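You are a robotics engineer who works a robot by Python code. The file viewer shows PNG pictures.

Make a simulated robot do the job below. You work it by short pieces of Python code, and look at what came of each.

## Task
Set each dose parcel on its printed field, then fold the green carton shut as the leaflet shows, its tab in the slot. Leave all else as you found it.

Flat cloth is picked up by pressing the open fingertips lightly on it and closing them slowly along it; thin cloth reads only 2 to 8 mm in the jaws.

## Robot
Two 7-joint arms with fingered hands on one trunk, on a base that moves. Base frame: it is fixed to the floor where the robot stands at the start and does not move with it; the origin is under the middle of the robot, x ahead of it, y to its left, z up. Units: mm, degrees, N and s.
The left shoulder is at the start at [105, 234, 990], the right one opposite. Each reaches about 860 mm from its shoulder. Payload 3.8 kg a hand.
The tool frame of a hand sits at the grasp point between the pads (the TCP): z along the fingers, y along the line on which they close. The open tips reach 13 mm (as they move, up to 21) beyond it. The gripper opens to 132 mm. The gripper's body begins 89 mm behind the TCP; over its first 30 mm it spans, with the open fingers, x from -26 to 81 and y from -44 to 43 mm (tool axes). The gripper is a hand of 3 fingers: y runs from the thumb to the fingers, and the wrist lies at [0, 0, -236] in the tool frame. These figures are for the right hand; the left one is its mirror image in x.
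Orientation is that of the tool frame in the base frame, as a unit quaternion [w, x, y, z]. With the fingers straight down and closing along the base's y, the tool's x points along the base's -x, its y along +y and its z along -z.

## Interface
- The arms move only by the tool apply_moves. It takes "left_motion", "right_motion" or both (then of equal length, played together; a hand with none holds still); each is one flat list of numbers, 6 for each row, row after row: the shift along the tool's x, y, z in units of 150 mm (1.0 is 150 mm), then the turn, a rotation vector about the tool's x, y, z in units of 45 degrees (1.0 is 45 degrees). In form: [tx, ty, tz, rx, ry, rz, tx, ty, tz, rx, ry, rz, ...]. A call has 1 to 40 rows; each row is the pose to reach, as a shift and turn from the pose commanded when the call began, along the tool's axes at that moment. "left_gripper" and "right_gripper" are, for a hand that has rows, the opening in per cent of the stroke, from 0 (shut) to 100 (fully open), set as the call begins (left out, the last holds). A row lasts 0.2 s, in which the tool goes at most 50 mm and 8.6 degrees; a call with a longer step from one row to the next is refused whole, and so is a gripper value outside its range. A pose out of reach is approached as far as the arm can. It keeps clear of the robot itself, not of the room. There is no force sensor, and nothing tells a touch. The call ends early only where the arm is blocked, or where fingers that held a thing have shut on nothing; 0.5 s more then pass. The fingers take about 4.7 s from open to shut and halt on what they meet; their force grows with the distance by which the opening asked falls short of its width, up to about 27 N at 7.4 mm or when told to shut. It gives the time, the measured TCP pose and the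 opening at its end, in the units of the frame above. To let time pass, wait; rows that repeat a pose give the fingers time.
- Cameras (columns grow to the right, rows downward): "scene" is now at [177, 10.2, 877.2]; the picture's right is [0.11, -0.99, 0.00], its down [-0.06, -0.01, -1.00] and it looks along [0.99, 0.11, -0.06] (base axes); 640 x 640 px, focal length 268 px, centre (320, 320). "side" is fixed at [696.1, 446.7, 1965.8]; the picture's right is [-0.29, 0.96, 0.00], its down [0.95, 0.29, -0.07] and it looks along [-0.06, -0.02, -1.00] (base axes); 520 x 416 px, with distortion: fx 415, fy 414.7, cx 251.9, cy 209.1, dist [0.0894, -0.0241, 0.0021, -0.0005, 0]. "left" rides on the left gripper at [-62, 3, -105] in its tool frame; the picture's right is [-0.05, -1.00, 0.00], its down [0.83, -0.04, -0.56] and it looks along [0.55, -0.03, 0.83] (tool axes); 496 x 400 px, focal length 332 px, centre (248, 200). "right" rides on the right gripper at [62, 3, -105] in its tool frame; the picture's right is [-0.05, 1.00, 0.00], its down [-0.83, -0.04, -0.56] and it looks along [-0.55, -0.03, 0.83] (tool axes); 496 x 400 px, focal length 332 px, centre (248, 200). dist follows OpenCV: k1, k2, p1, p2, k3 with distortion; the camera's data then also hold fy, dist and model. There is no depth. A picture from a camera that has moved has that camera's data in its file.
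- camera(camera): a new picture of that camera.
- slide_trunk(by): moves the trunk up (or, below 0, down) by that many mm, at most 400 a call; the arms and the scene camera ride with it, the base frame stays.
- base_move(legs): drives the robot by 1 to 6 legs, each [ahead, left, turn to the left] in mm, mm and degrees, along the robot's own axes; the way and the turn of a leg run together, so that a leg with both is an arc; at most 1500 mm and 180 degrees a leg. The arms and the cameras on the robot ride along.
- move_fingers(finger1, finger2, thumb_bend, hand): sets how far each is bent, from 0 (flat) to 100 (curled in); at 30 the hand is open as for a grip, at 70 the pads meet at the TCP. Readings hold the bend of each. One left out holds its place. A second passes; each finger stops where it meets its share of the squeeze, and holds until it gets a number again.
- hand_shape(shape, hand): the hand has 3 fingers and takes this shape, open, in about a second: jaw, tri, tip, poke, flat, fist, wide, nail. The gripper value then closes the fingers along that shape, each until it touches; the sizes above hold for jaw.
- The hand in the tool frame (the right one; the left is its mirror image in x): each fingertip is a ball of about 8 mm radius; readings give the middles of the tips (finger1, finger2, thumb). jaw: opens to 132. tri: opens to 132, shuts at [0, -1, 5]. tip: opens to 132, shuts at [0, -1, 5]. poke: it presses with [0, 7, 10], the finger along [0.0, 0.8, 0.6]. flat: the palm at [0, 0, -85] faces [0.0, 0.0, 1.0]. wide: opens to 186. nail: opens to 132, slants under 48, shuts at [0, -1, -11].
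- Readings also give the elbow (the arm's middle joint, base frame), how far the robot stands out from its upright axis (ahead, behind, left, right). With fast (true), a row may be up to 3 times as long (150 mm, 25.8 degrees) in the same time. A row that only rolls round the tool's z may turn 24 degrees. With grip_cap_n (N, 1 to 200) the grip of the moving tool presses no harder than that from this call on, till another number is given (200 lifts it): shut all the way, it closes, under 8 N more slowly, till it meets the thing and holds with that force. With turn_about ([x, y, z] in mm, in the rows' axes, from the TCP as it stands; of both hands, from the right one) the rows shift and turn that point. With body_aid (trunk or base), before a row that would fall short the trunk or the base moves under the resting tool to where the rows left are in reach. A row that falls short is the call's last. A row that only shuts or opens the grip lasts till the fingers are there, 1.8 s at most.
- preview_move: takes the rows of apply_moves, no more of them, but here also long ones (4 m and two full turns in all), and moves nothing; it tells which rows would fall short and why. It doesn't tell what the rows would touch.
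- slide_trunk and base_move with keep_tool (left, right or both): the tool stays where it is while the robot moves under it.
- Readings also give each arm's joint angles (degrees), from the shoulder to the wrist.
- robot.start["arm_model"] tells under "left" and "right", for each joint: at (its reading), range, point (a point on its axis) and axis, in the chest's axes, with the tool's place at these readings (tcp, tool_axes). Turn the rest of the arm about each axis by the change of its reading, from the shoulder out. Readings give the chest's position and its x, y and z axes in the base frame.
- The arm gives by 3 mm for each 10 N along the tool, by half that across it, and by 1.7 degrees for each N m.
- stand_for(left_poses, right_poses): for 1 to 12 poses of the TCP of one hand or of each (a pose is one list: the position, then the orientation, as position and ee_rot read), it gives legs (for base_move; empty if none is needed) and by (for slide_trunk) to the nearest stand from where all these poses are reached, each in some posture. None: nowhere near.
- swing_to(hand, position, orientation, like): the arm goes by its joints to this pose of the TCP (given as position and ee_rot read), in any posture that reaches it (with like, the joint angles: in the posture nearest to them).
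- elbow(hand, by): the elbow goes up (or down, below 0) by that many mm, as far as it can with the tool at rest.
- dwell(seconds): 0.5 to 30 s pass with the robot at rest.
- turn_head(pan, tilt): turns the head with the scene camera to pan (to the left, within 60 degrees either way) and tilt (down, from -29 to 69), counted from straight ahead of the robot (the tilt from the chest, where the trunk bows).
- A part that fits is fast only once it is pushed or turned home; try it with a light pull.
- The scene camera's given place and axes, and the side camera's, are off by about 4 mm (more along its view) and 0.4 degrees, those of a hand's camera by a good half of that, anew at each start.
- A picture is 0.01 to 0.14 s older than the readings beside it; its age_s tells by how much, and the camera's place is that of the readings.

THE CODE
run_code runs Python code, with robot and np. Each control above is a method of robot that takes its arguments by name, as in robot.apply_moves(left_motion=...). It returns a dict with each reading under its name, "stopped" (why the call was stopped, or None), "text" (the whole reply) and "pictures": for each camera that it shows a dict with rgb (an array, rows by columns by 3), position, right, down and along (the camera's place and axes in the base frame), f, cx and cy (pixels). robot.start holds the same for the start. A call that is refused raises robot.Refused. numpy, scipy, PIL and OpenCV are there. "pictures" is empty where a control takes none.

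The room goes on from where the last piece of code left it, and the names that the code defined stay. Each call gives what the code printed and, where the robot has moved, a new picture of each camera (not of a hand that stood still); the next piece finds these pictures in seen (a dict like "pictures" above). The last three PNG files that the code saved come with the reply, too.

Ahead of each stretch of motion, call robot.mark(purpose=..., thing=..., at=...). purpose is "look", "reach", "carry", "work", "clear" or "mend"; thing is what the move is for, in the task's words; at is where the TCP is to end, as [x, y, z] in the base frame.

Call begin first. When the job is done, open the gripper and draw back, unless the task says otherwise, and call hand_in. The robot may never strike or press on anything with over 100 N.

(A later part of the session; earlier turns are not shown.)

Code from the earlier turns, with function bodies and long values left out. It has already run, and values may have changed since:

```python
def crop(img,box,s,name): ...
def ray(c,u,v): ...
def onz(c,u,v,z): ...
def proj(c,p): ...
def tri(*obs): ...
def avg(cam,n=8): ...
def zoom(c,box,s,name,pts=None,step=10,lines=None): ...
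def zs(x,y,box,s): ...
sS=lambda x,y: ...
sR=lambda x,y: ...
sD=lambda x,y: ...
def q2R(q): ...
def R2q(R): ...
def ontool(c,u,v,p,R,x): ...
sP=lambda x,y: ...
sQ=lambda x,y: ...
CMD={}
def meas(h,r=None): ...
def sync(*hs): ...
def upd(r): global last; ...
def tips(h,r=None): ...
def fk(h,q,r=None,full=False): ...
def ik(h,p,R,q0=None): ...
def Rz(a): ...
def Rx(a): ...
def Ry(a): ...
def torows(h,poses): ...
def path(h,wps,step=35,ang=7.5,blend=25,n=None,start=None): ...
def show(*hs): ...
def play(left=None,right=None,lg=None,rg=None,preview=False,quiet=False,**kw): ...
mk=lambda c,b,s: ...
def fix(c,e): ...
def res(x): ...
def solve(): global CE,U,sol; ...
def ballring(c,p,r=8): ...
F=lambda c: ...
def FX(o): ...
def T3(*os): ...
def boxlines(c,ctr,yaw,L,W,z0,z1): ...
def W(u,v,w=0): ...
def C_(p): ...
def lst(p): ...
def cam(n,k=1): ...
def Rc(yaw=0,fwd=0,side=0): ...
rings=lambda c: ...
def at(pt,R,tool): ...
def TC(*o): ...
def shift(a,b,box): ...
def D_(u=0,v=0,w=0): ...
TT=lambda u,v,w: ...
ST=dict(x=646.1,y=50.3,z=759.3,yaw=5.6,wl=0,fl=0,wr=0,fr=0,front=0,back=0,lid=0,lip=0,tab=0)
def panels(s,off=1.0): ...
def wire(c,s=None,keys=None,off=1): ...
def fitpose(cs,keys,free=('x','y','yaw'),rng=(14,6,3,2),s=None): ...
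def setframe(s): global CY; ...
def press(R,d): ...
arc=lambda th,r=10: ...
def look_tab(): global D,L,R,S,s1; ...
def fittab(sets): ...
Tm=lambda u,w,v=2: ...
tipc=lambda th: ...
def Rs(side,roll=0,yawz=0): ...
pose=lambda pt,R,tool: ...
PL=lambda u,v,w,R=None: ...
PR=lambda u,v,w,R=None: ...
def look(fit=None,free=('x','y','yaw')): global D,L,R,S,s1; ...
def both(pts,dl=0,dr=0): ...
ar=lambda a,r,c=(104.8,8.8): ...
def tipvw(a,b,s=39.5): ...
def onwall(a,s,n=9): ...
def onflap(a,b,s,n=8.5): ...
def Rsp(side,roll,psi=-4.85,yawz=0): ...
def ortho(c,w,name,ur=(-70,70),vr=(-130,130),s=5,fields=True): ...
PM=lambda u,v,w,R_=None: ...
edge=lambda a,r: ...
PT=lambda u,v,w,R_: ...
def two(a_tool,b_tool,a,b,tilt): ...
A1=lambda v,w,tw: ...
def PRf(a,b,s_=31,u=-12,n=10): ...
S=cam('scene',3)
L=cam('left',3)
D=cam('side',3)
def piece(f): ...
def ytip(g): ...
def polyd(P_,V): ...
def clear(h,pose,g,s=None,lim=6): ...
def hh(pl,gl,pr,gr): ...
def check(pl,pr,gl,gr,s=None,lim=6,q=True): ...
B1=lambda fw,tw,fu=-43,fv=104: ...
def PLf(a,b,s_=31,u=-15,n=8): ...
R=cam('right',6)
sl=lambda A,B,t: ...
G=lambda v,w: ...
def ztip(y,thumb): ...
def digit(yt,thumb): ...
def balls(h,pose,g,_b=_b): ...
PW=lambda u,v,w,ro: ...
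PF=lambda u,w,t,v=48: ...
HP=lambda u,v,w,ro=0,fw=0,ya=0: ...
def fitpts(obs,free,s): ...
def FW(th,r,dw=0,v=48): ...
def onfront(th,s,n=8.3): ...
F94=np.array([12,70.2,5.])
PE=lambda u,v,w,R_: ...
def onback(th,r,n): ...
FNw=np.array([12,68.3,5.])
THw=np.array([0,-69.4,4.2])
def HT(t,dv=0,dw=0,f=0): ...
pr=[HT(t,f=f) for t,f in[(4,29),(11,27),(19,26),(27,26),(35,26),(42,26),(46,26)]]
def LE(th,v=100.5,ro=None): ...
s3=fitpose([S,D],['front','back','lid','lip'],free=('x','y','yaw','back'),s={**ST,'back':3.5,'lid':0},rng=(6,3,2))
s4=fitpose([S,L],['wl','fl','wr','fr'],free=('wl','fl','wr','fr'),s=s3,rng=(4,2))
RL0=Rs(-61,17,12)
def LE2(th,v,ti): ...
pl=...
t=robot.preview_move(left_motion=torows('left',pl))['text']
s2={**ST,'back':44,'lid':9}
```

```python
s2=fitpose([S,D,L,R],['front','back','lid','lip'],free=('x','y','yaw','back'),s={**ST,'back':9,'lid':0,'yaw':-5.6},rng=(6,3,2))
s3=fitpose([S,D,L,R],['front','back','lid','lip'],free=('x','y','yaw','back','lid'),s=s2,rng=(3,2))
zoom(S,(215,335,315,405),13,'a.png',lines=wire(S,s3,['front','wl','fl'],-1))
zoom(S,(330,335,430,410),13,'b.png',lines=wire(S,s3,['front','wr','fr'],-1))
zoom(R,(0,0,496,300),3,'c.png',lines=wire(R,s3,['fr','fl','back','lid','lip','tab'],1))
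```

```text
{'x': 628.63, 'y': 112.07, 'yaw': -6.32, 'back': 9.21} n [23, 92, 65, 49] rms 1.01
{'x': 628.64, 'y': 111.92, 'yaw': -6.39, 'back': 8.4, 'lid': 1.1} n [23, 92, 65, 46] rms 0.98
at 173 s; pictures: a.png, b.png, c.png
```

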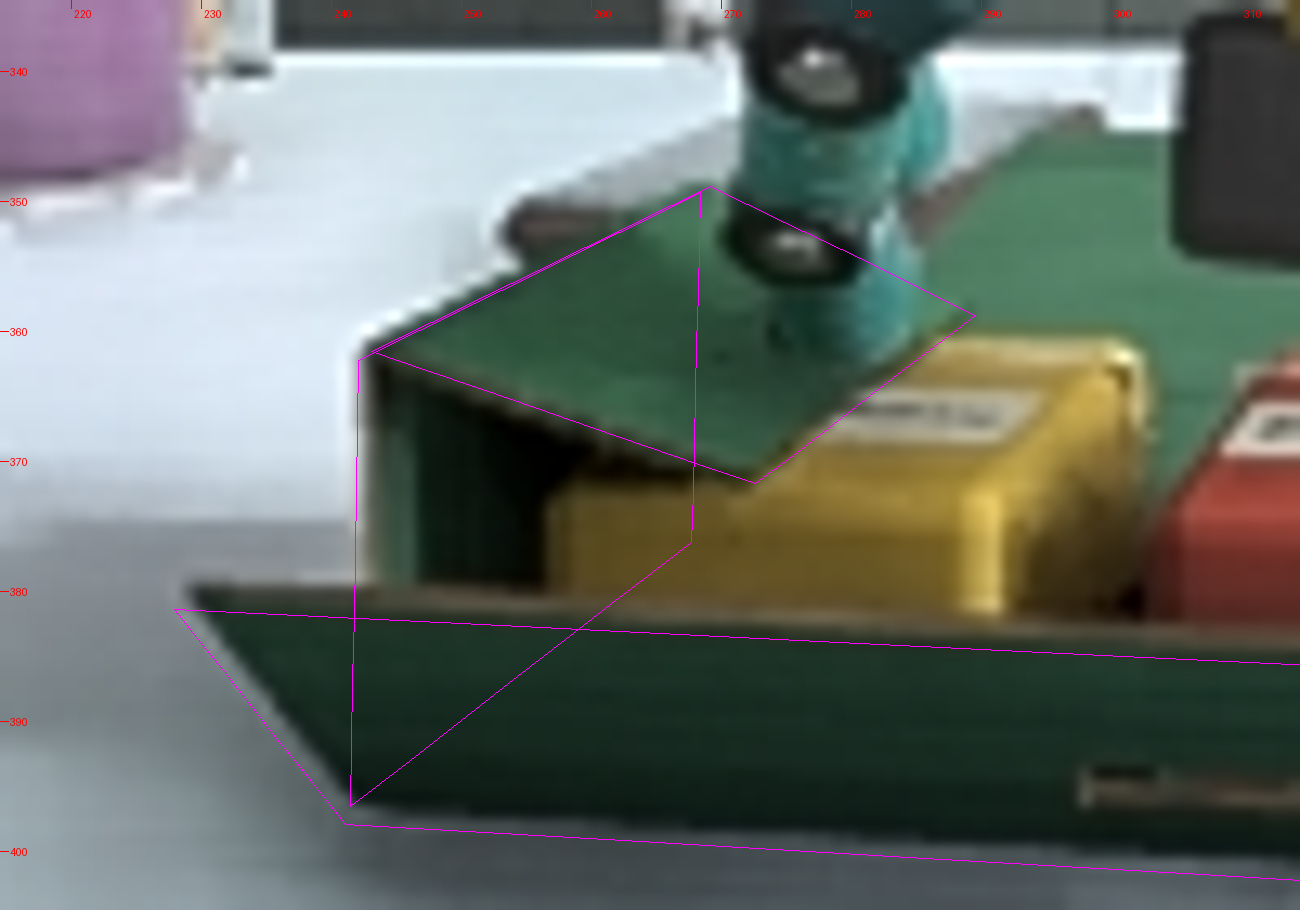

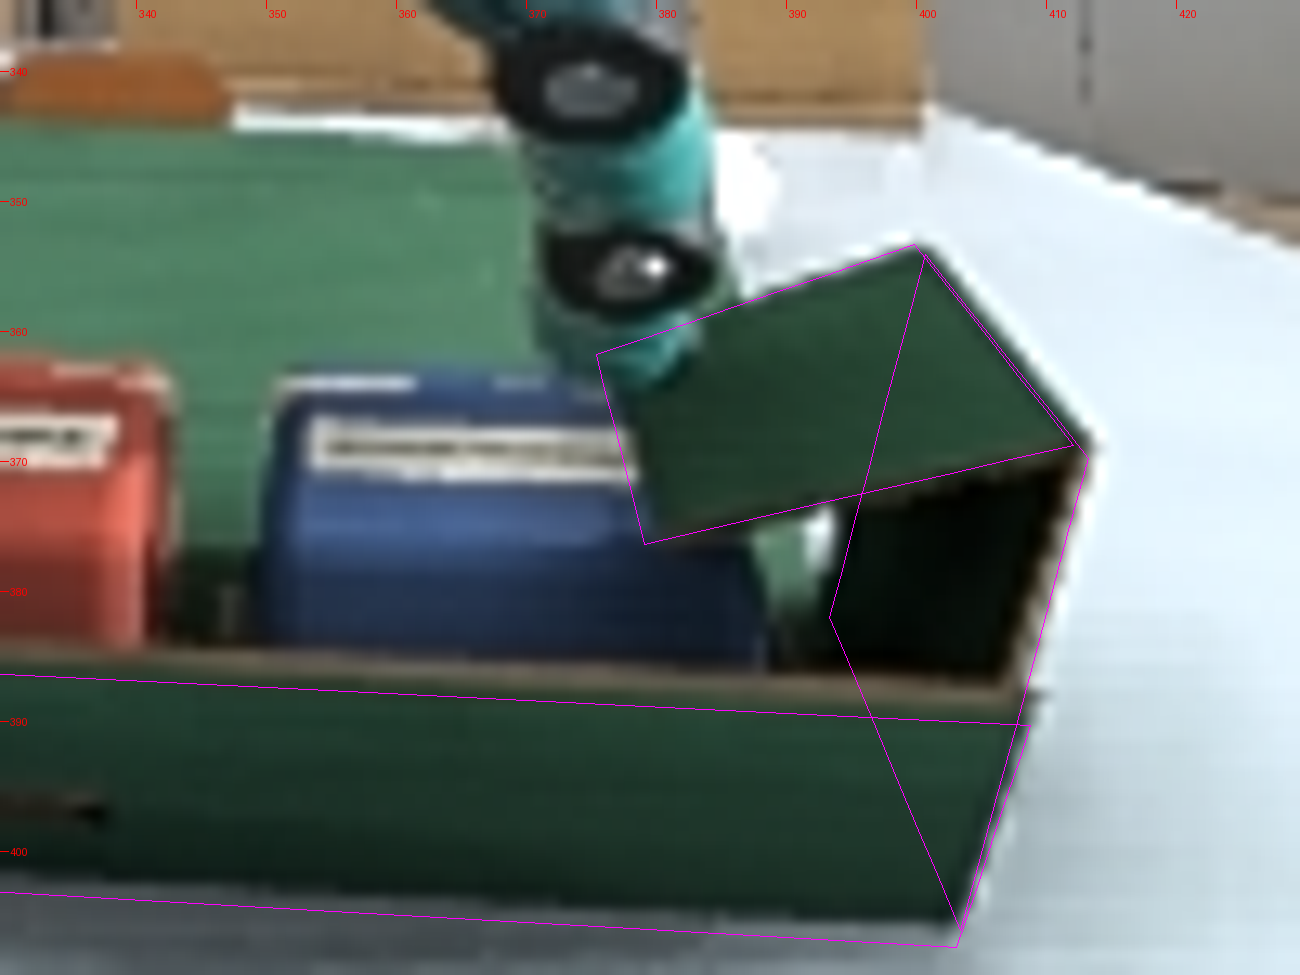

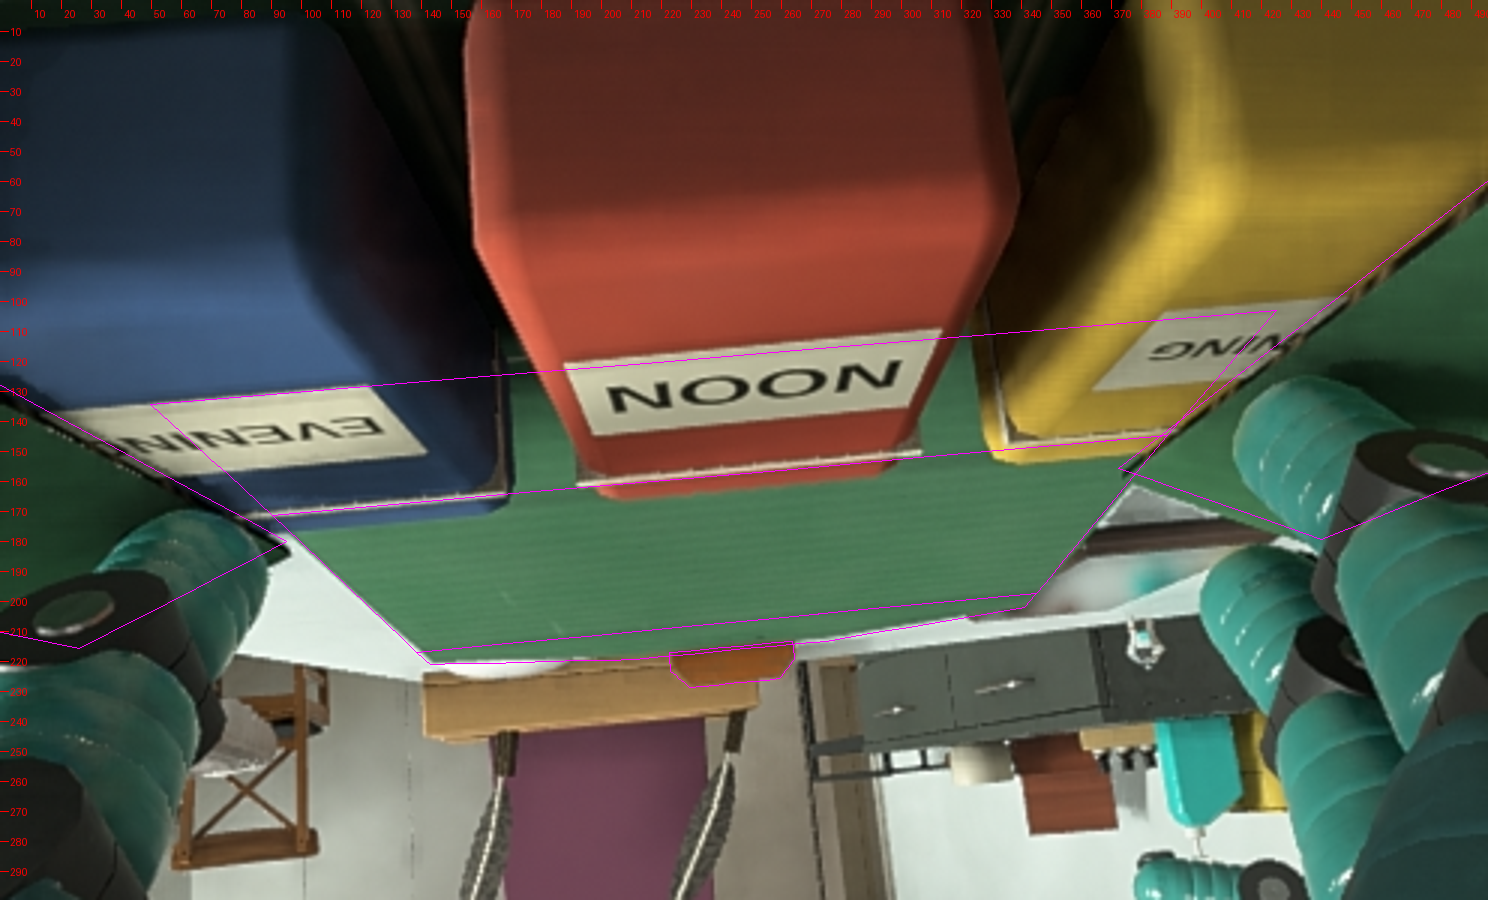

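```python
k=np.radians(46); p,R_=CMD['right']; p0=p-press(R_,26*(.3*np.cos(k)**2+.15*np.sin(k)**2))
setframe({'x':628.65,'y':111.95,'z':759.3,'yaw':-6.36}); ST.update(back=9,lid=0,wl=92.5,fl=108)
f46,t46=C_(p0+R_@FNw),C_(p0+R_@THw); print(f46,t46)
def HT2(t,f=0,df=(0,0,0),dt=None):
    k=np.radians(t); d=np.radians(t-46); p,R_=two(FNw,THw,f46+[-7.3*d,0,0]+df,t46+[-8.4*d,0,0]+(df if dt is None else dt),t)
    return p+press(R_,f*(.3*np.cos(k)**2+.15*np.sin(k)**2)),R_
print(HT2(46,26)[0]-CMD['right'][0])
def onlid(b,l,s,n=8.3):
    a,c=np.radians(b),np.radians(b+l); return 51.7+48.4*np.cos(a)+s*np.cos(c)+n*np.sin(c),1+48.4*np.sin(a)+s*np.sin(c)-n*np.cos(c)
def LP(b,l,s,v,R_,n=8.3):
    u,w=onlid(b,l,s,n); return PE(u,v,w,R_)
T94=np.array([0,-71.8,3.8])
RF=two(F94,T94,(-33,72,57.7),(61.1,-33,38),0)[1]
RL1=Rs(-67,17,8); RL2=Rs(-80,12,4); RL3=Rs(-70,-14,-2)
pl=path('left',[PE(178,122,45,sl(CMD['left'][1],RL1,.8)),PE(185,117,10,RL1),PE(185,100,8.5,RL1)],step=24,blend=8); st=[{}]*len(pl)
for b,l,s_,v,R_ in[(9,0,84,90,RL1),(13,4,84,85,sl(RL1,RL2,.45)),(21,9,84,83,RL2),(33,10,84,82,sl(RL2,RL3,.12)),(46,10,84,81,sl(RL2,RL3,.33)),(59,10,84,80,sl(RL2,RL3,.57)),(71,10,84,79,sl(RL2,RL3,.8)),(82,10,84,78,RL3),(90,11,84,77,sl(RL3,RF,.09)),(91,20,84,76,sl(RL3,RF,.19)),(91,30,84,75,sl(RL3,RF,.29))]:
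    pl.append(LP(b,l,s_,v,R_,12.5 if b==9 else 10.5 if b<60 else 8.3)); st.append({'back':b,'lid':l})
pr=path('right',[HT2(60,22)],n=7)
check(pl,[HT2(60)],94,90,s=st,lim=1.5)
play(left=pl,right=pr,preview=True)
for l,t in[(42,.45),(54,.6),(70,.8),(82,.95),(90,1)]:
    a=LP(90.5,l,84,74,sl(RL3,RF,t)); print(l,clear('left',a,94,{'back':90.5,'lid':l}),clear('right',HT2(60),90,{'back':90.5,'lid':l},lim=8) if l<60 else '',[np.round(x) for x in ik('left',*a,[120,60,-80,70,-60,80,0])])
```

```text
[-9.5 64.2 42.6] [  6.7 -73.1  43. ]
[ 0.  0. -0.]
0 ('f+0', 'f-0t', 143) L {} R {'fl': ('f+0t', 0.6), 'fr': ('th0t', 1.2)} 
1 ('f+0', 'f-0t', 150) L {} R {'fl': ('f+0t', 0.6), 'fr': ('th0t', 1.2)} 
2 ('f+0', 'f-0t', 160) L {} R {'fl': ('f+0t', 0.6), 'fr': ('th0t', 1.2)} 
3 ('box', 'f-0t', 166) L {} R {'fl': ('f+0t', 0.6), 'fr': ('th0t', 1.2)} 
4 ('box', 'f-0t', 162) L {} R {'fl': ('f+0t', 0.6), 'fr': ('th0t', 1.2)} 
5 ('box', 'f-0t', 155) L {} R {'fl': ('f+0t', 0.6), 'fr': ('th0t', 1.2)} 
6 ('box', 'f-0t', 148) L {'lip': ('f-0', 1.4), 'table': ('f+0t', 1.2)} R {'fl': ('f+0t', 0.6), 'fr': ('th0t', 1.2)} 
7 ('box', 'f-0t', 142) L {'lid': ('f-0', -4.2), 'lip': ('f-0', -4.2)} R {'fl': ('f+0t', 0.6), 'fr': ('th0t', 1.2)} 
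8 ('box', 'f-0t', 151) L {'lid': ('f+1', -5.5), 'lip': ('f-0', -3.6)} R {'fl': ('f+0t', 0.6), 'fr': ('th0t', 1.2)} 
9 ('f+0', 'f-0t', 160) L {'lid': ('f+1', -3.6)} R {'fl': ('f+0t', 0.6), 'fr': ('th0t', 1.2)} 
10 ('f+0', 'f-0t', 147) L {'lid': ('f+1', -3.6)} R {'fl': ('f+0t', 0.6), 'fr': ('th0t', 1.2)} 
11 ('f+0t', 'f-0t', 131) L {'lid': ('f+1', -3.0)} R {'fl': ('f+0t', 0.6), 'fr': ('th0t', 1.2)} 
12 ('f+0t', 'f-0t', 114) L {'lid': ('f+1', -1.5)} R {'fl': ('f+0t', 0.6), 'fr': ('th0t', 1.2)} 
13 ('f+0t', 'f-0t', 96) L {'lid': ('f+1', -0.9)} R {'fl': ('f+0t', 0.6), 'fr': ('th0t', 1.2)} 
14 ('f+0t', 'f-0t', 81) L {'lid': ('f+0t', -0.0)} R {'fl': ('f+0t', 0.6), 'fr': ('th0t', 1.2)} 
15 ('f+0t', 'f-0', 69) L {'lid': ('f+0t', -0.0)} R {'fl': ('f+0t', 0.6), 'fr': ('th0t', 1.2)} 
16 ('f+0t', 'f-0', 58) L {'lid': ('f+0t', -0.0)} R {'fl': ('f+0t', 0.6), 'fr': ('th0t', 1.2)} 
17 ('f+0t', 'f-1', 47) L {'lid': ('f+0t', -0.0)} R {'fl': ('f+0t', 0.6), 'fr': ('th0t', 1.2)} 
q [133.  67. -91.  74. -29.  69. -48.] [125.  36. -92. 121.  30. -97.  27.]
every row is in reach
left fingertips at the last pose, as now bent (base frame): [[674.0, 187.0, 878.0], [652.0, 182.0, 886.0], [699.0, 91.0, 981.0]]
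right fingertips at the last pose, as now bent (base frame): [[626.0, 176.0, 798.0], [638.0, 174.0, 819.0], [627.0, 38.0, 799.0]]
42 {'lid': ('f+0t', -0.0)} {'fl': ('f+0t', 0.6), 'fr': ('th0t', 1.2), 'M': ('f+0t', 3.7), 'E': ('th0t', 3.2)} [array([122.,  62., -68.,  78., -56.,  79., -25.]), np.float64(0.0)]
54 {'lid': ('f+0t', -0.0)} {'fl': ('f+0t', 0.6), 'fr': ('th0t', 1.2), 'lip': ('box', 2.2), 'tab': ('box', -0.9), 'M': ('f+0t', 3.7), 'E': ('th0t', 3.2)} [array([127.,  59., -74.,  80., -62.,  82., -15.]), np.float64(0.0)]
70 {'lid': ('f+0t', -0.0)}  [array([132.,  52., -82.,  79., -69.,  87.,  -4.]), np.float64(0.0)]
82 {'back': ('th0t', 3.1), 'lid': ('f+0t', 0.0)}  [array([133.,  45., -88.,  75., -72.,  92.,   1.]), np.float64(0.0)]
90 {'fl': ('f-0t', 5.1), 'back': ('th0t', 0.4), 'lid': ('f-0t', -0.5)}  [array([133.,  43., -90.,  74., -73.,  93.,   3.]), np.float64(0.0)]
at 173 s; pictures: scene, side
```

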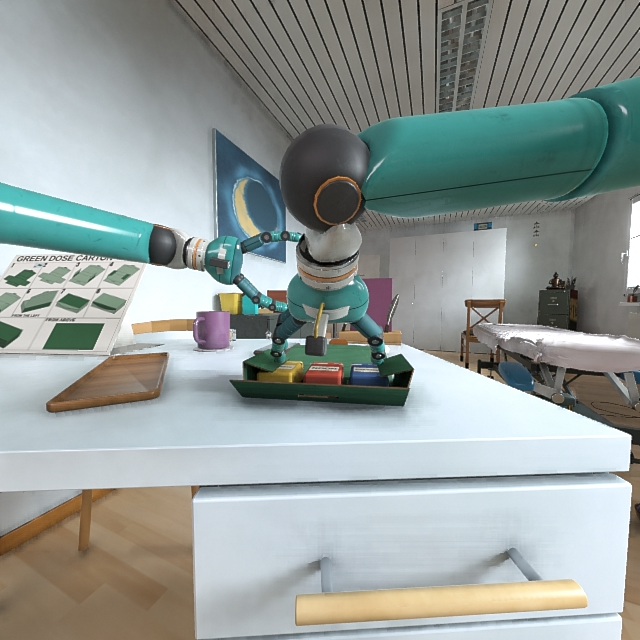

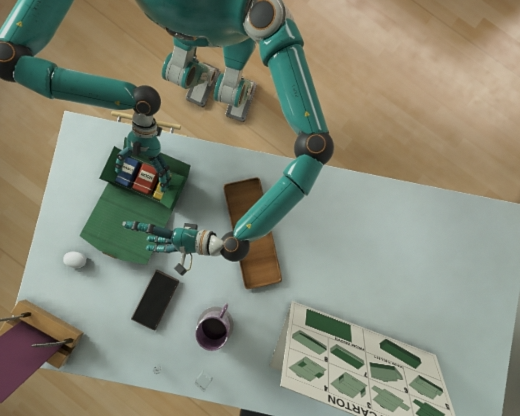

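```python
RL1=Rs(-77,8,14); RL2=Rs(-82,6,6)
pl=path('left',[PE(178,121,45,sl(CMD['left'][1],RL1,.8)),PE(185,118,11,RL1),PE(185,104,9.6,RL1),PE(185,85,9.6,RL1)],step=24,blend=6); st=[{}]*len(pl)
for b,l,v,R_ in[(11,2,84,sl(RL1,RL2,.3)),(18,8,84,sl(RL1,RL2,.8)),(31,10,84,sl(RL2,RL3,.1)),(45,10,84,sl(RL2,RL3,.33)),(59,10,84,sl(RL2,RL3,.57)),(71,10,84,sl(RL2,RL3,.8)),(82,10,84,RL3),(90,11,83.5,sl(RL3,RF,.09)),(91,19,83,sl(RL3,RF,.19)),(91,27,82.5,sl(RL3,RF,.28))]:
    pl.append(LP(b,l,84,v,R_,11.5 if b<50 else 9.5 if b<70 else 8.3)); st.append({'back':b,'lid':l})
print([clear('left',a,94,s_,1) for a,s_ in zip(pl,st)])
t=robot.preview_move(left_motion=torows('left',pl))['text']; assert 'every row' in t,t
robot.mark(purpose='work',thing="green carton's back wall and lid",at=lst(pl[-1][0]))
play(left=pl,right=pr)
look(); print('cmd ball',C_(CMD['left'][0]+CMD['left'][1]@F94))
s2={**ST,'back':91,'lid':27}
zoom(S,(200,220,440,430),5,'a.png',lines=wire(S,s2,['front','wr','fr','wl','fl','back','lid','lip'],0))
zoom(L,(0,0,496,400),2.4,'b.png',lines=wire(L,s2,['wl','back','lid','lip'],-1))
zoom(R,(0,0,496,400),2.4,'c.png',lines=wire(R,s2,['fl','fr','back','lid'],1))
```

```text
[{}, {}, {}, {}, {}, {}, {'lid': ('f+0', 0.9)}, {'lid': ('f+1', -2.7), 'lip': ('f-0', -0.2)}, {'lid': ('f+1', -3.4), 'lip': ('f-0', 0.4)}, {'lid': ('f+1', -2.5)}, {'lid': ('f+1', -2.0)}, {'lid': ('f+1', -1.4)}, {'lid': ('f+1', -1.7)}, {'lid': ('f+1', -0.7)}, {'lid': ('f+0t', -0.0)}, {'lid': ('f+0t', -0.0)}, {'lid': ('f+0t', -0.0)}, {'lid': ('f+0t', -0.0)}]
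Traceback (most recent call last):
  File "code109", line 7, in <module>
    t=robot.preview_move(left_motion=torows('left',pl))['text']; assert 'every row' in t,t
                                                                        ^^^^^^^^^^^^^^^^
AssertionError: left hand would fall short: row 10 (row 10: the arm is stretched; short by 6.0 mm and 1.0 degrees; another posture of the arm reaches the last pose; with body_aid the robot looks for a place from which the rows are in reach)
left fingertips at the last pose, as now bent (base frame): [[679.0, 194.0, 880.0], [656.0, 189.0, 888.0], [703.0, 99.0, 984.0]]
at 173 s; pictures: scene, side
```

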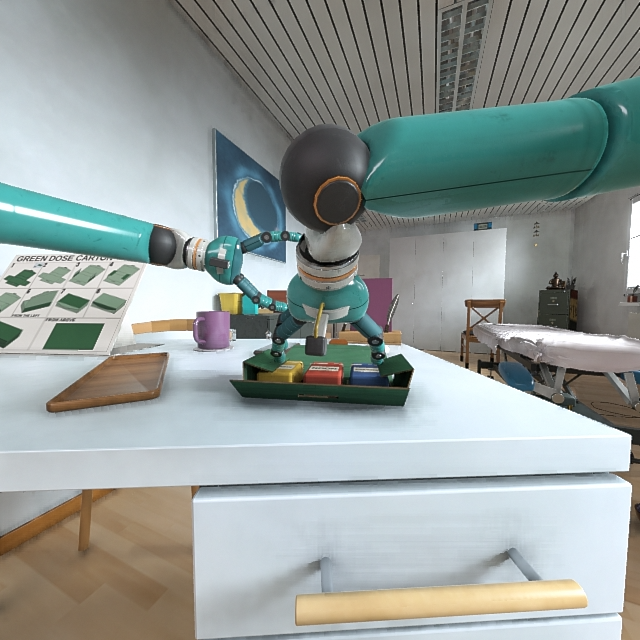

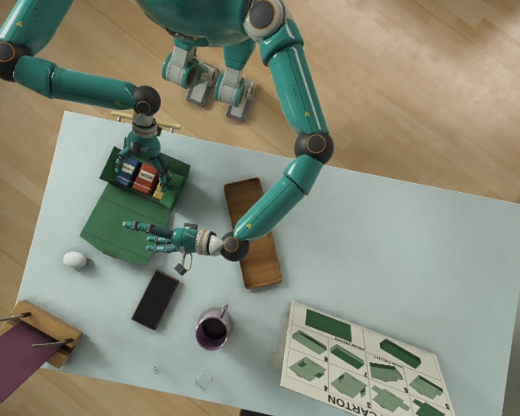

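```python
RL1=Rs(-77,9,16); RL2=Rs(-83,8,13)
pl=path('left',[PE(178,121,45,sl(CMD['left'][1],RL1,.8)),PE(185,118,11,RL1),PE(185,104,9.6,RL1),PE(185,85,9.6,RL1)],step=24,blend=6); st=[{}]*len(pl)
for b,l,v,R_,n in[(11,2,84,sl(RL1,RL2,.4),11.5),(18,8,84,RL2,12),(30,10,84,sl(RL2,RL3,.05),12),(44,10,84,sl(RL2,RL3,.27),12),(58,10,84,sl(RL2,RL3,.52),11),(71,10,84,sl(RL2,RL3,.77),9.5),(82,10,84,RL3,8.3),(90,11,83.5,sl(RL3,RF,.09),8.3),(91,19,83,sl(RL3,RF,.19),8.3),(91,27,82.5,sl(RL3,RF,.28),8.3)]:
    pl.append(LP(b,l,84,v,R_,n)); st.append({'back':b,'lid':l})
t=robot.preview_move(left_motion=torows('left',pl))['text']; assert 'every row' in t,t
robot.mark(purpose='work',thing="green carton's back wall and lid",at=lst(pl[-1][0]))
play(left=pl,right=pr)
look(); print('cmd ball',C_(CMD['left'][0]+CMD['left'][1]@F94))
s2={**ST,'back':91,'lid':27}
zoom(S,(200,220,440,430),5,'a.png',lines=wire(S,s2,['front','wr','fr','wl','fl','back','lid','lip'],0))
zoom(L,(0,0,496,400),2.4,'b.png',lines=wire(L,s2,['wl','back','lid','lip'],-1))
zoom(R,(0,0,496,400),2.4,'c.png',lines=wire(R,s2,['fl','fr','back','lid'],1))
```

```text
left pos [686.2 149.9 935.2] err [ 0.   0.1 -1. ] rot err [ 0.2 -0.2  0.3] gap 124.1 bend [32.0, 34.0, 32.0] 
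   tips [[-11.2, 70.0, 5.8], [11.6, 67.6, 5.5], [-0.1, -72.0, 3.5]] q [131.9, 67.1, -89.8, 73.1, -29.1, 69.9, -48.8]
right pos [627.2 108.3 809. ] err [1.9 0.4 3.5] rot err [-0.1 -0.1 -0.1] gap 119.5 bend [34.0, 33.0, 34.0] 
   tips [[12.4, 68.4, 5.2], [-11.9, 67.7, 4.5], [0.0, -68.6, 3.7]] q [125.6, 36.1, -92.7, 120.3, 30.3, -95.9, 27.7]
L [[40.6, 86.1, 119.8], [19.9, 80.7, 127.9], [76.2, -4.1, 224.2]] R [[-8.0, 65.1, 41.4], [3.8, 63.7, 62.7], [7.3, -71.6, 42.8]] elbows [463.1, 486.0, 1079.8] [479.0, -173.5, 1012.5]
cmd ball [ 18.7  82.5 127.5]
at 177 s; pictures: scene, right, left, side, a.png, b.png, c.png
```

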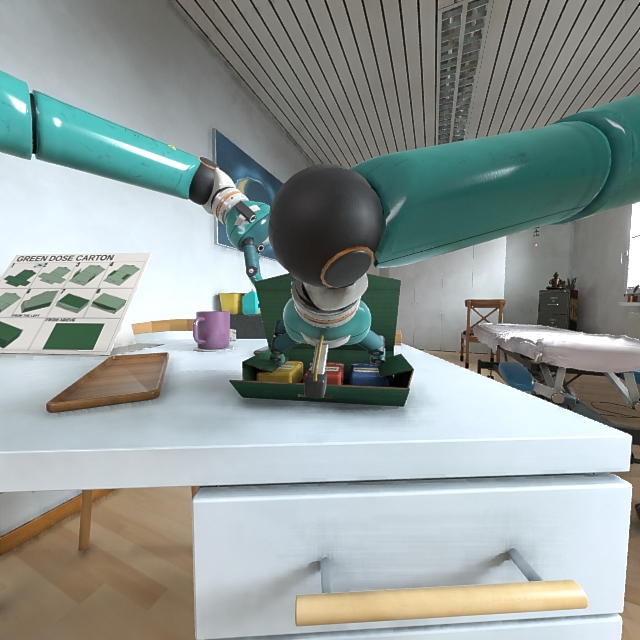

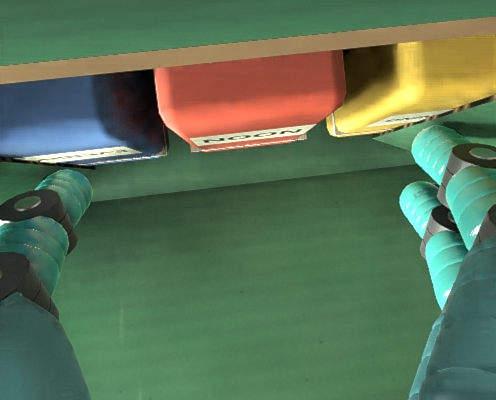

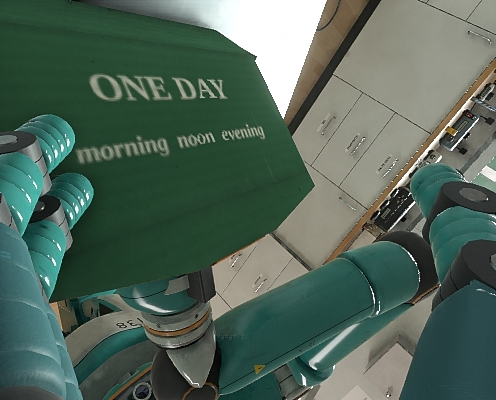

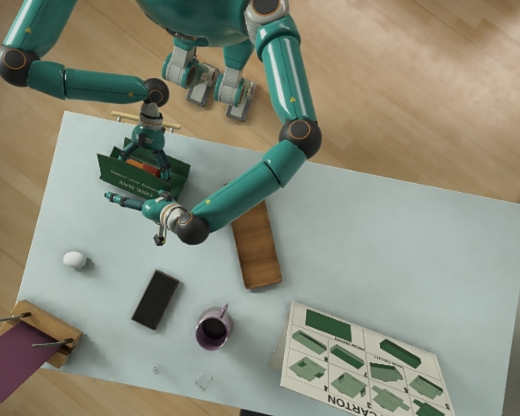

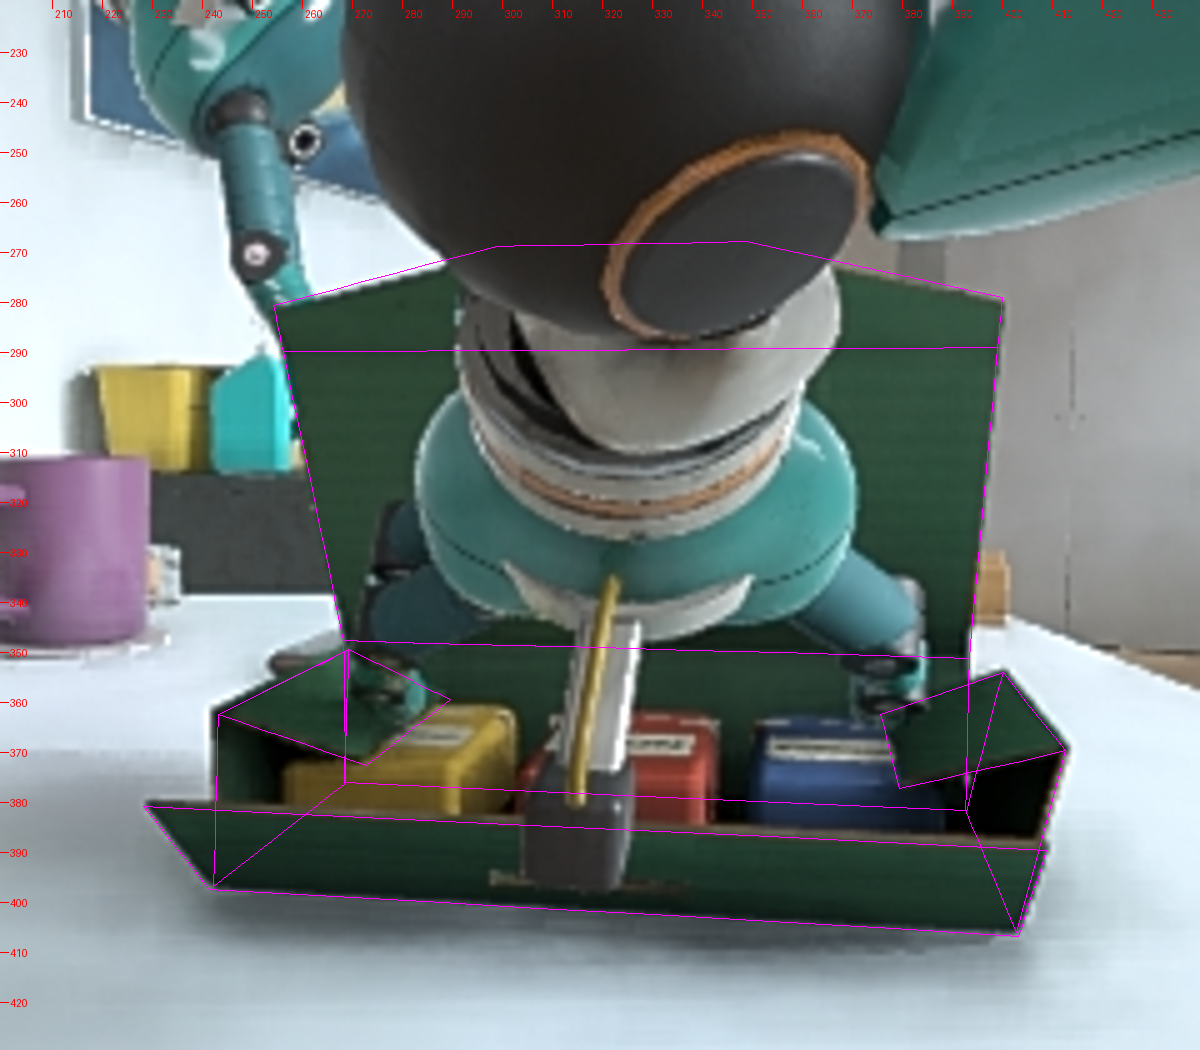

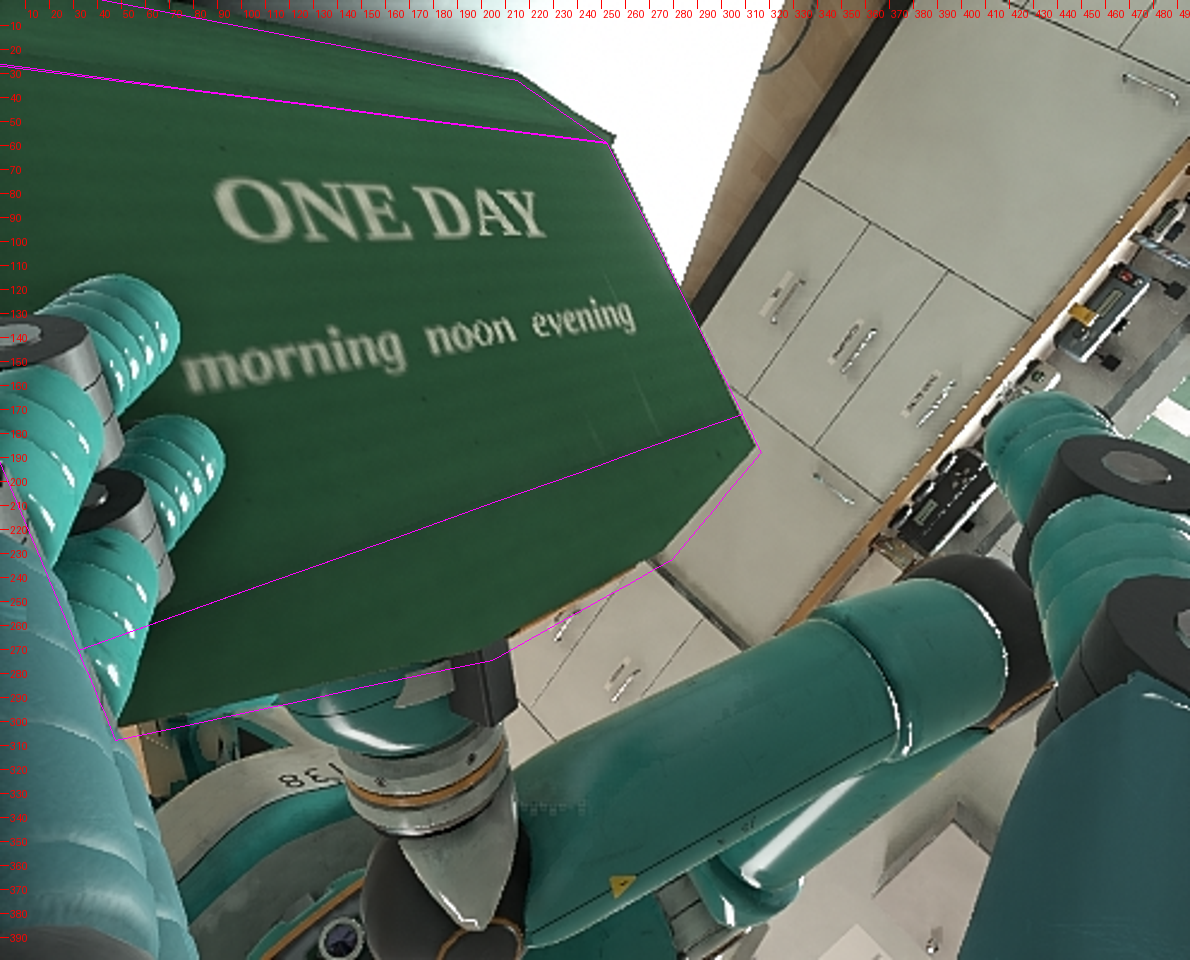

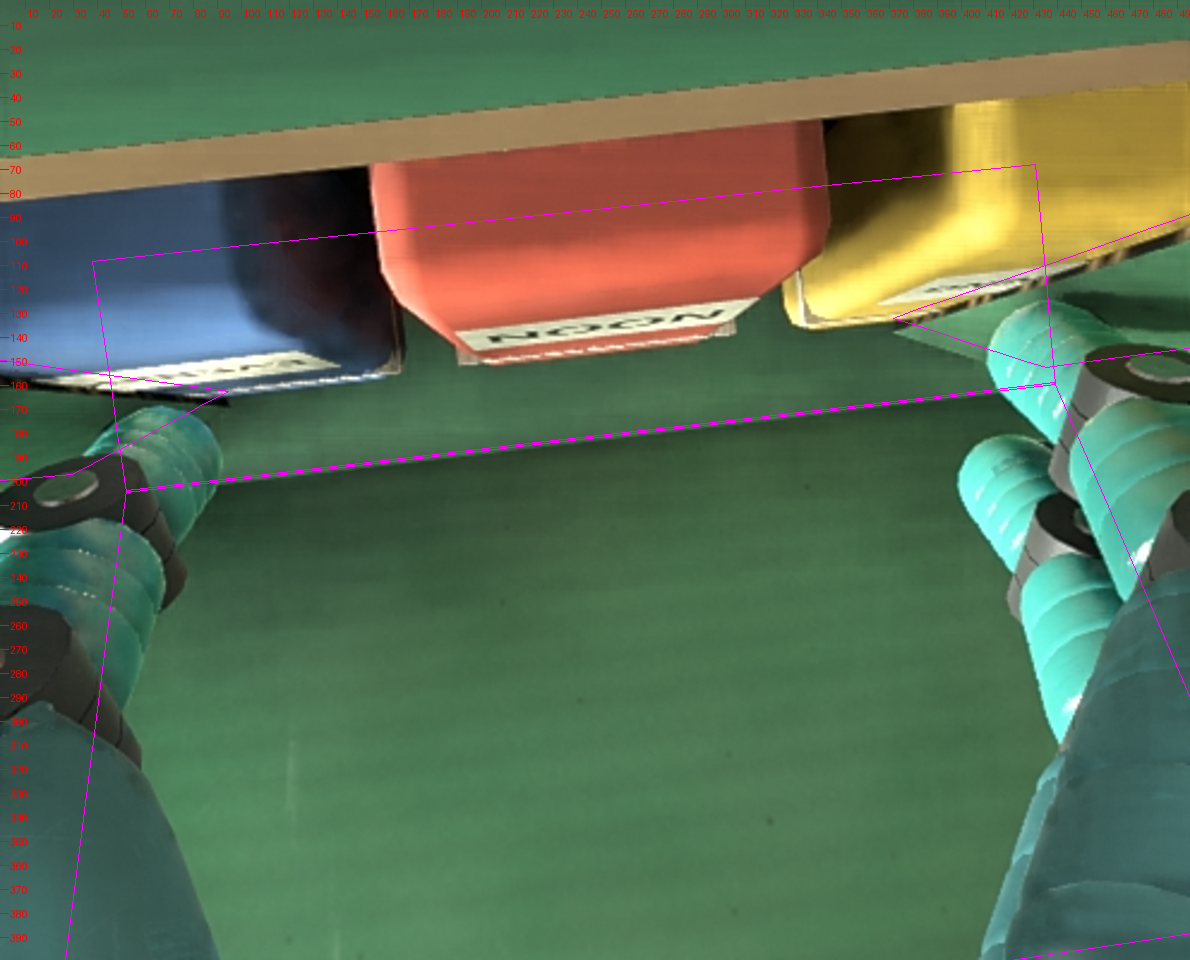

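```python
ST.update(back=91,lid=27)
ls=[35,43,49,50.5,51,53,58,64,69]; ts=[.37,.46,.53,.56,.59,.63,.69,.76,.82]
pl=[LP(90.8,l,84,82,sl(RL3,RF,t)) for l,t in zip(ls,ts)]
def HO(t,du,dw,ya=0,dv=-2):
    p,R_=HT2(t,0,np.array([du,dv,dw])); return p,Rz(ya)@R_
pr=[HT2(60,20,np.array([0,-1.5,0])),HT2(60,18,np.array([0,-2.5,0])),HT2(60,16,np.array([0,-2.5,0])),HO(61,-1,3,0,-3),HO(62,-8,9,0,-4),HO(62,-28,11,1,-5),HO(61,-55,11,4,-6),HO(58,-82,11,8,-7),HO(55,-100,11,11,-8)]
check(pl,pr,94,90,s=[{'lid':l,'back':90.8} for l in ls],lim=10)
play(left=pl,right=pr,preview=True)
```

```text
0 ('f+0t', 'f-1', 46) L {'lid': ('f+0t', -0.0)} R {'fl': ('f+0t', -2.5), 'fr': ('th0t', -2.8), 'M': ('f+0t', -0.0), 'E': ('th0t', -0.5)} 
1 ('f+0t', 'f-1', 37) L {'lid': ('f+0t', -0.0)} R {'fl': ('f+0t', -1.8), 'fr': ('th0t', -2.7), 'M': ('f+0t', 0.4), 'E': ('th0t', -0.1)} 
2 ('f+0t', 'f-1', 30) L {'lid': ('f+0t', -0.0)} R {'fl': ('f+0t', -1.4), 'fr': ('th0t', -2.4), 'tab': ('box', -1.7), 'M': ('f+0t', 0.7), 'E': ('th0t', 0.2)} 
3 ('f+0t', 'f-1', 25) L {'lid': ('f+0t', -0.0)} R {'fl': ('f+0t', 4.4), 'fr': ('th0t', 3.1), 'lip': ('box', 9.4), 'tab': ('box', 1.1), 'M': ('f+0t', 6.7), 'E': ('th0t', 6.2)} 
4 ('f+0t', 'f-0', 24) L {'lid': ('f+0t', -0.0)} R {'fr': ('th0t', 8.4), 'lid': ('f-0t', 10.0), 'tab': ('f-2', 9.8)} 
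5 ('f+0t', 'f-0t', 28) L {'lid': ('f+0t', -0.0)} R {} 
6 ('f+0t', 'f-0t', 41) L {'lid': ('f+0t', -0.0)} R {'fr': ('th0t', 10.0)} 
7 ('f+0t', 'f-0t', 61) L {'lid': ('f+0t', -0.0)} R {} 
8 ('f+0t', 'f-0t', 75) L {'lid': ('f+0t', -0.0)} R {} 
q [ 148.   51. -110.   79.  -51.   75.  -12.] [ 127.   38.  -89.  139.   36. -101.   29.]
every row is in reach
left fingertips at the last pose, as now bent (base frame): [[634.0, 207.0, 843.0], [613.0, 194.0, 845.0], [686.0, 75.0, 856.0]]
right fingertips at the last pose, as now bent (base frame): [[512.0, 178.0, 814.0], [526.0, 179.0, 833.0], [539.0, 43.0, 814.0]]
at 177 s; pictures: scene, side
```

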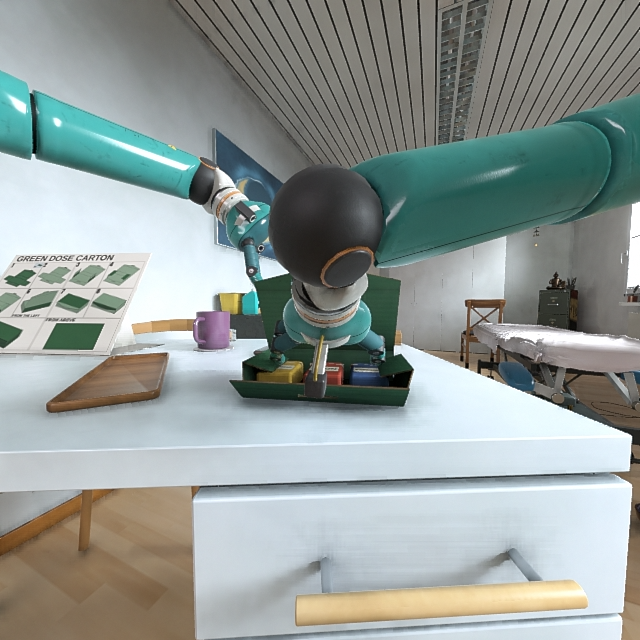

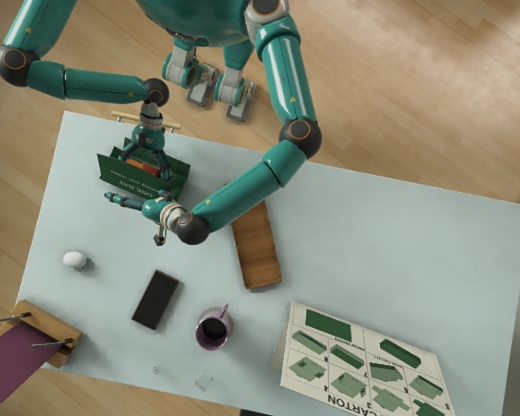

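```python
ls=[35,42,45,45.5,46,47,50,55,62,69]; ts=[.37,.46,.52,.55,.58,.61,.65,.7,.76,.82]
pl=[LP(90.8,l,84,82,sl(RL3,RF,t)) for l,t in zip(ls,ts)]
pr=[HT2(60,20,np.array([0,-1.5,0])),HT2(61,18,np.array([0,-2.5,0])),HT2(62,14,np.array([0,-2.5,0])),HO(64,0,5,0,-3),HO(66,-2,15,0,-3),HO(66,-14,22,0,-3),HO(65,-38,24,2,-4),HO(62,-65,22,5,-6),HO(58,-90,16,9,-7),HO(54,-104,9,13,-8)]
check(pl,pr,94,90,s=[{'lid':l,'back':90.8,**({'wl':85,'fl':79,'wr':70,'fr':90} if i>=4 else {})} for i,l in enumerate(ls)],lim=10)
play(left=pl,right=pr,preview=True)
```

```text
0 ('f+0t', 'f-1', 46) L {'lid': ('f+0t', -0.0)} R {'fl': ('f+0t', -2.5), 'fr': ('th0t', -2.8), 'M': ('f+0t', -0.0), 'E': ('th0t', -0.5)} 
1 ('f+0t', 'f-1', 39) L {'lid': ('f+0t', -0.0)} R {'fl': ('f+0t', -1.7), 'fr': ('th0t', -2.7), 'M': ('f+0t', 0.4), 'E': ('th0t', -0.1)} 
2 ('f+0t', 'f-1', 35) L {'lid': ('f+0t', -0.0)} R {'fl': ('f+0t', -1.0), 'fr': ('th0t', -2.0), 'M': ('f+0t', 1.2), 'E': ('th0t', 0.7)} 
3 ('f+0t', 'f-1', 30) L {'lid': ('f+0t', -0.0)} R {'fl': ('f+0t', 6.3), 'fr': ('th0t', 5.0), 'M': ('f+0t', 8.7), 'E': ('th0t', 8.2)} 
4 ('f+0t', 'f-0', 23) L {'lid': ('f+0t', -0.0)} R {'fl': ('f+0t', -1.5), 'fr': ('th0t', -5.1), 'lid': ('f-0t', 7.6)} 
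5 ('f+0t', 'f-0t', 21) L {'lid': ('f+0t', -0.0)} R {'fl': ('f+0t', 1.7), 'fr': ('th0t', -0.5), 'lid': ('f-0t', 9.4)} 
6 ('f+0t', 'f-0t', 31) L {'lid': ('f+0t', -0.0)} R {'fl': ('f+0t', 7.6), 'fr': ('th0t', 1.1)} 
7 ('f+0t', 'f-0t', 50) L {'lid': ('f+0t', -0.0)} R {'fr': ('th0t', 5.7)} 
8 ('f+0t', 'f-0t', 70) L {'lid': ('f+0t', -0.0)} R {} 
9 ('f+0t', 'f-0t', 81) L {'lid': ('f+0t', -0.0)} R {} 
q [ 148.   51. -110.   79.  -51.   75.  -12.] [127.  39. -89. 140.  36. -99.  28.]
every row is in reach
left fingertips at the last pose, as now bent (base frame): [[634.0, 207.0, 843.0], [613.0, 194.0, 845.0], [686.0, 75.0, 856.0]]
right fingertips at the last pose, as now bent (base frame): [[506.0, 178.0, 812.0], [520.0, 179.0, 831.0], [538.0, 44.0, 812.0]]
at 177 s; pictures: scene, side
```

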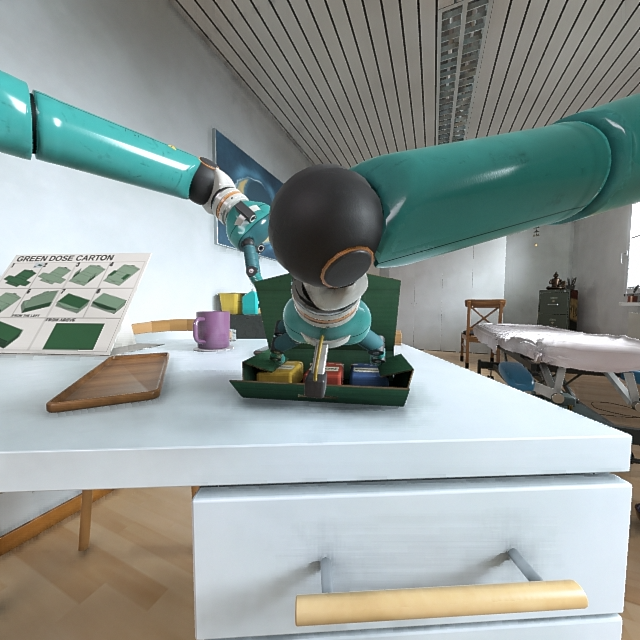

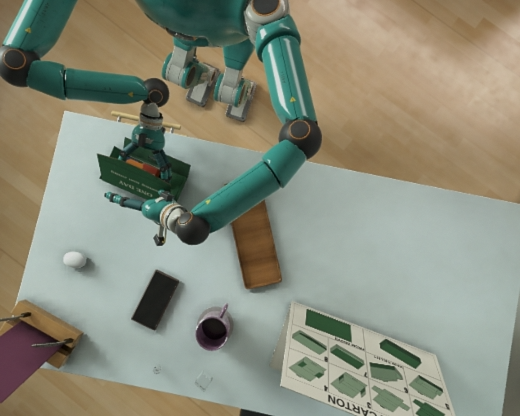

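```python
robot.mark(purpose='work',thing="green carton's lid",at=lst(pl[-1][0]))
play(left=pl,right=pr)
look(); print('cmd ball',C_(CMD['left'][0]+CMD['left'][1]@F94))
s2={**ST,'back':91,'lid':69,'wl':86,'fl':86,'wr':72,'fr':96}
zoom(S,(200,270,440,430),5.5,'a.png',lines=wire(S,s2,['front','wr','fr','wl','fl','back','lid','lip'],0))
zoom(L,(0,0,496,400),2.4,'b.png',lines=wire(L,s2,['wl','back','lid','lip'],-1))
zoom(R,(0,0,496,400),2.4,'c.png',lines=wire(R,s2,['fl','fr','back','lid','lip','tab','front'],1))
```

```text
left pos [653.1 140.3 854.5] err [-2.  1. -0.] rot err [ 0.3  0.1 -0.1] gap 125.2 bend [32.0, 32.0, 32.0] 
   tips [[-11.2, 70.0, 5.8], [12.5, 70.4, 6.2], [-0.1, -72.0, 3.5]] q [147.7, 50.8, -109.7, 79.0, -51.6, 75.3, -11.9]
right pos [522.9 110.  819.5] err [ 1.6 -1.4  0.8] rot err [0.1 0.2 0. ] gap 120.6 bend [33.0, 33.0, 34.0] 
   tips [[11.9, 69.5, 4.9], [-11.9, 67.7, 4.5], [0.0, -68.6, 3.7]] q [126.7, 39.6, -88.3, 140.3, 36.7, -98.7, 27.5]
L [[-7.3, 94.9, 83.0], [-27.5, 82.7, 85.4], [59.7, -30.0, 97.0]] R [[-128.5, 52.6, 52.8], [-114.3, 53.6, 72.0], [-82.0, -78.0, 53.1]] elbows [479.0, 390.6, 1134.0] [475.0, -192.8, 1026.0]
cmd ball [-24.9  82.   86.2]
at 179 s; pictures: scene, right, left, side, a.png, b.png, c.png
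```

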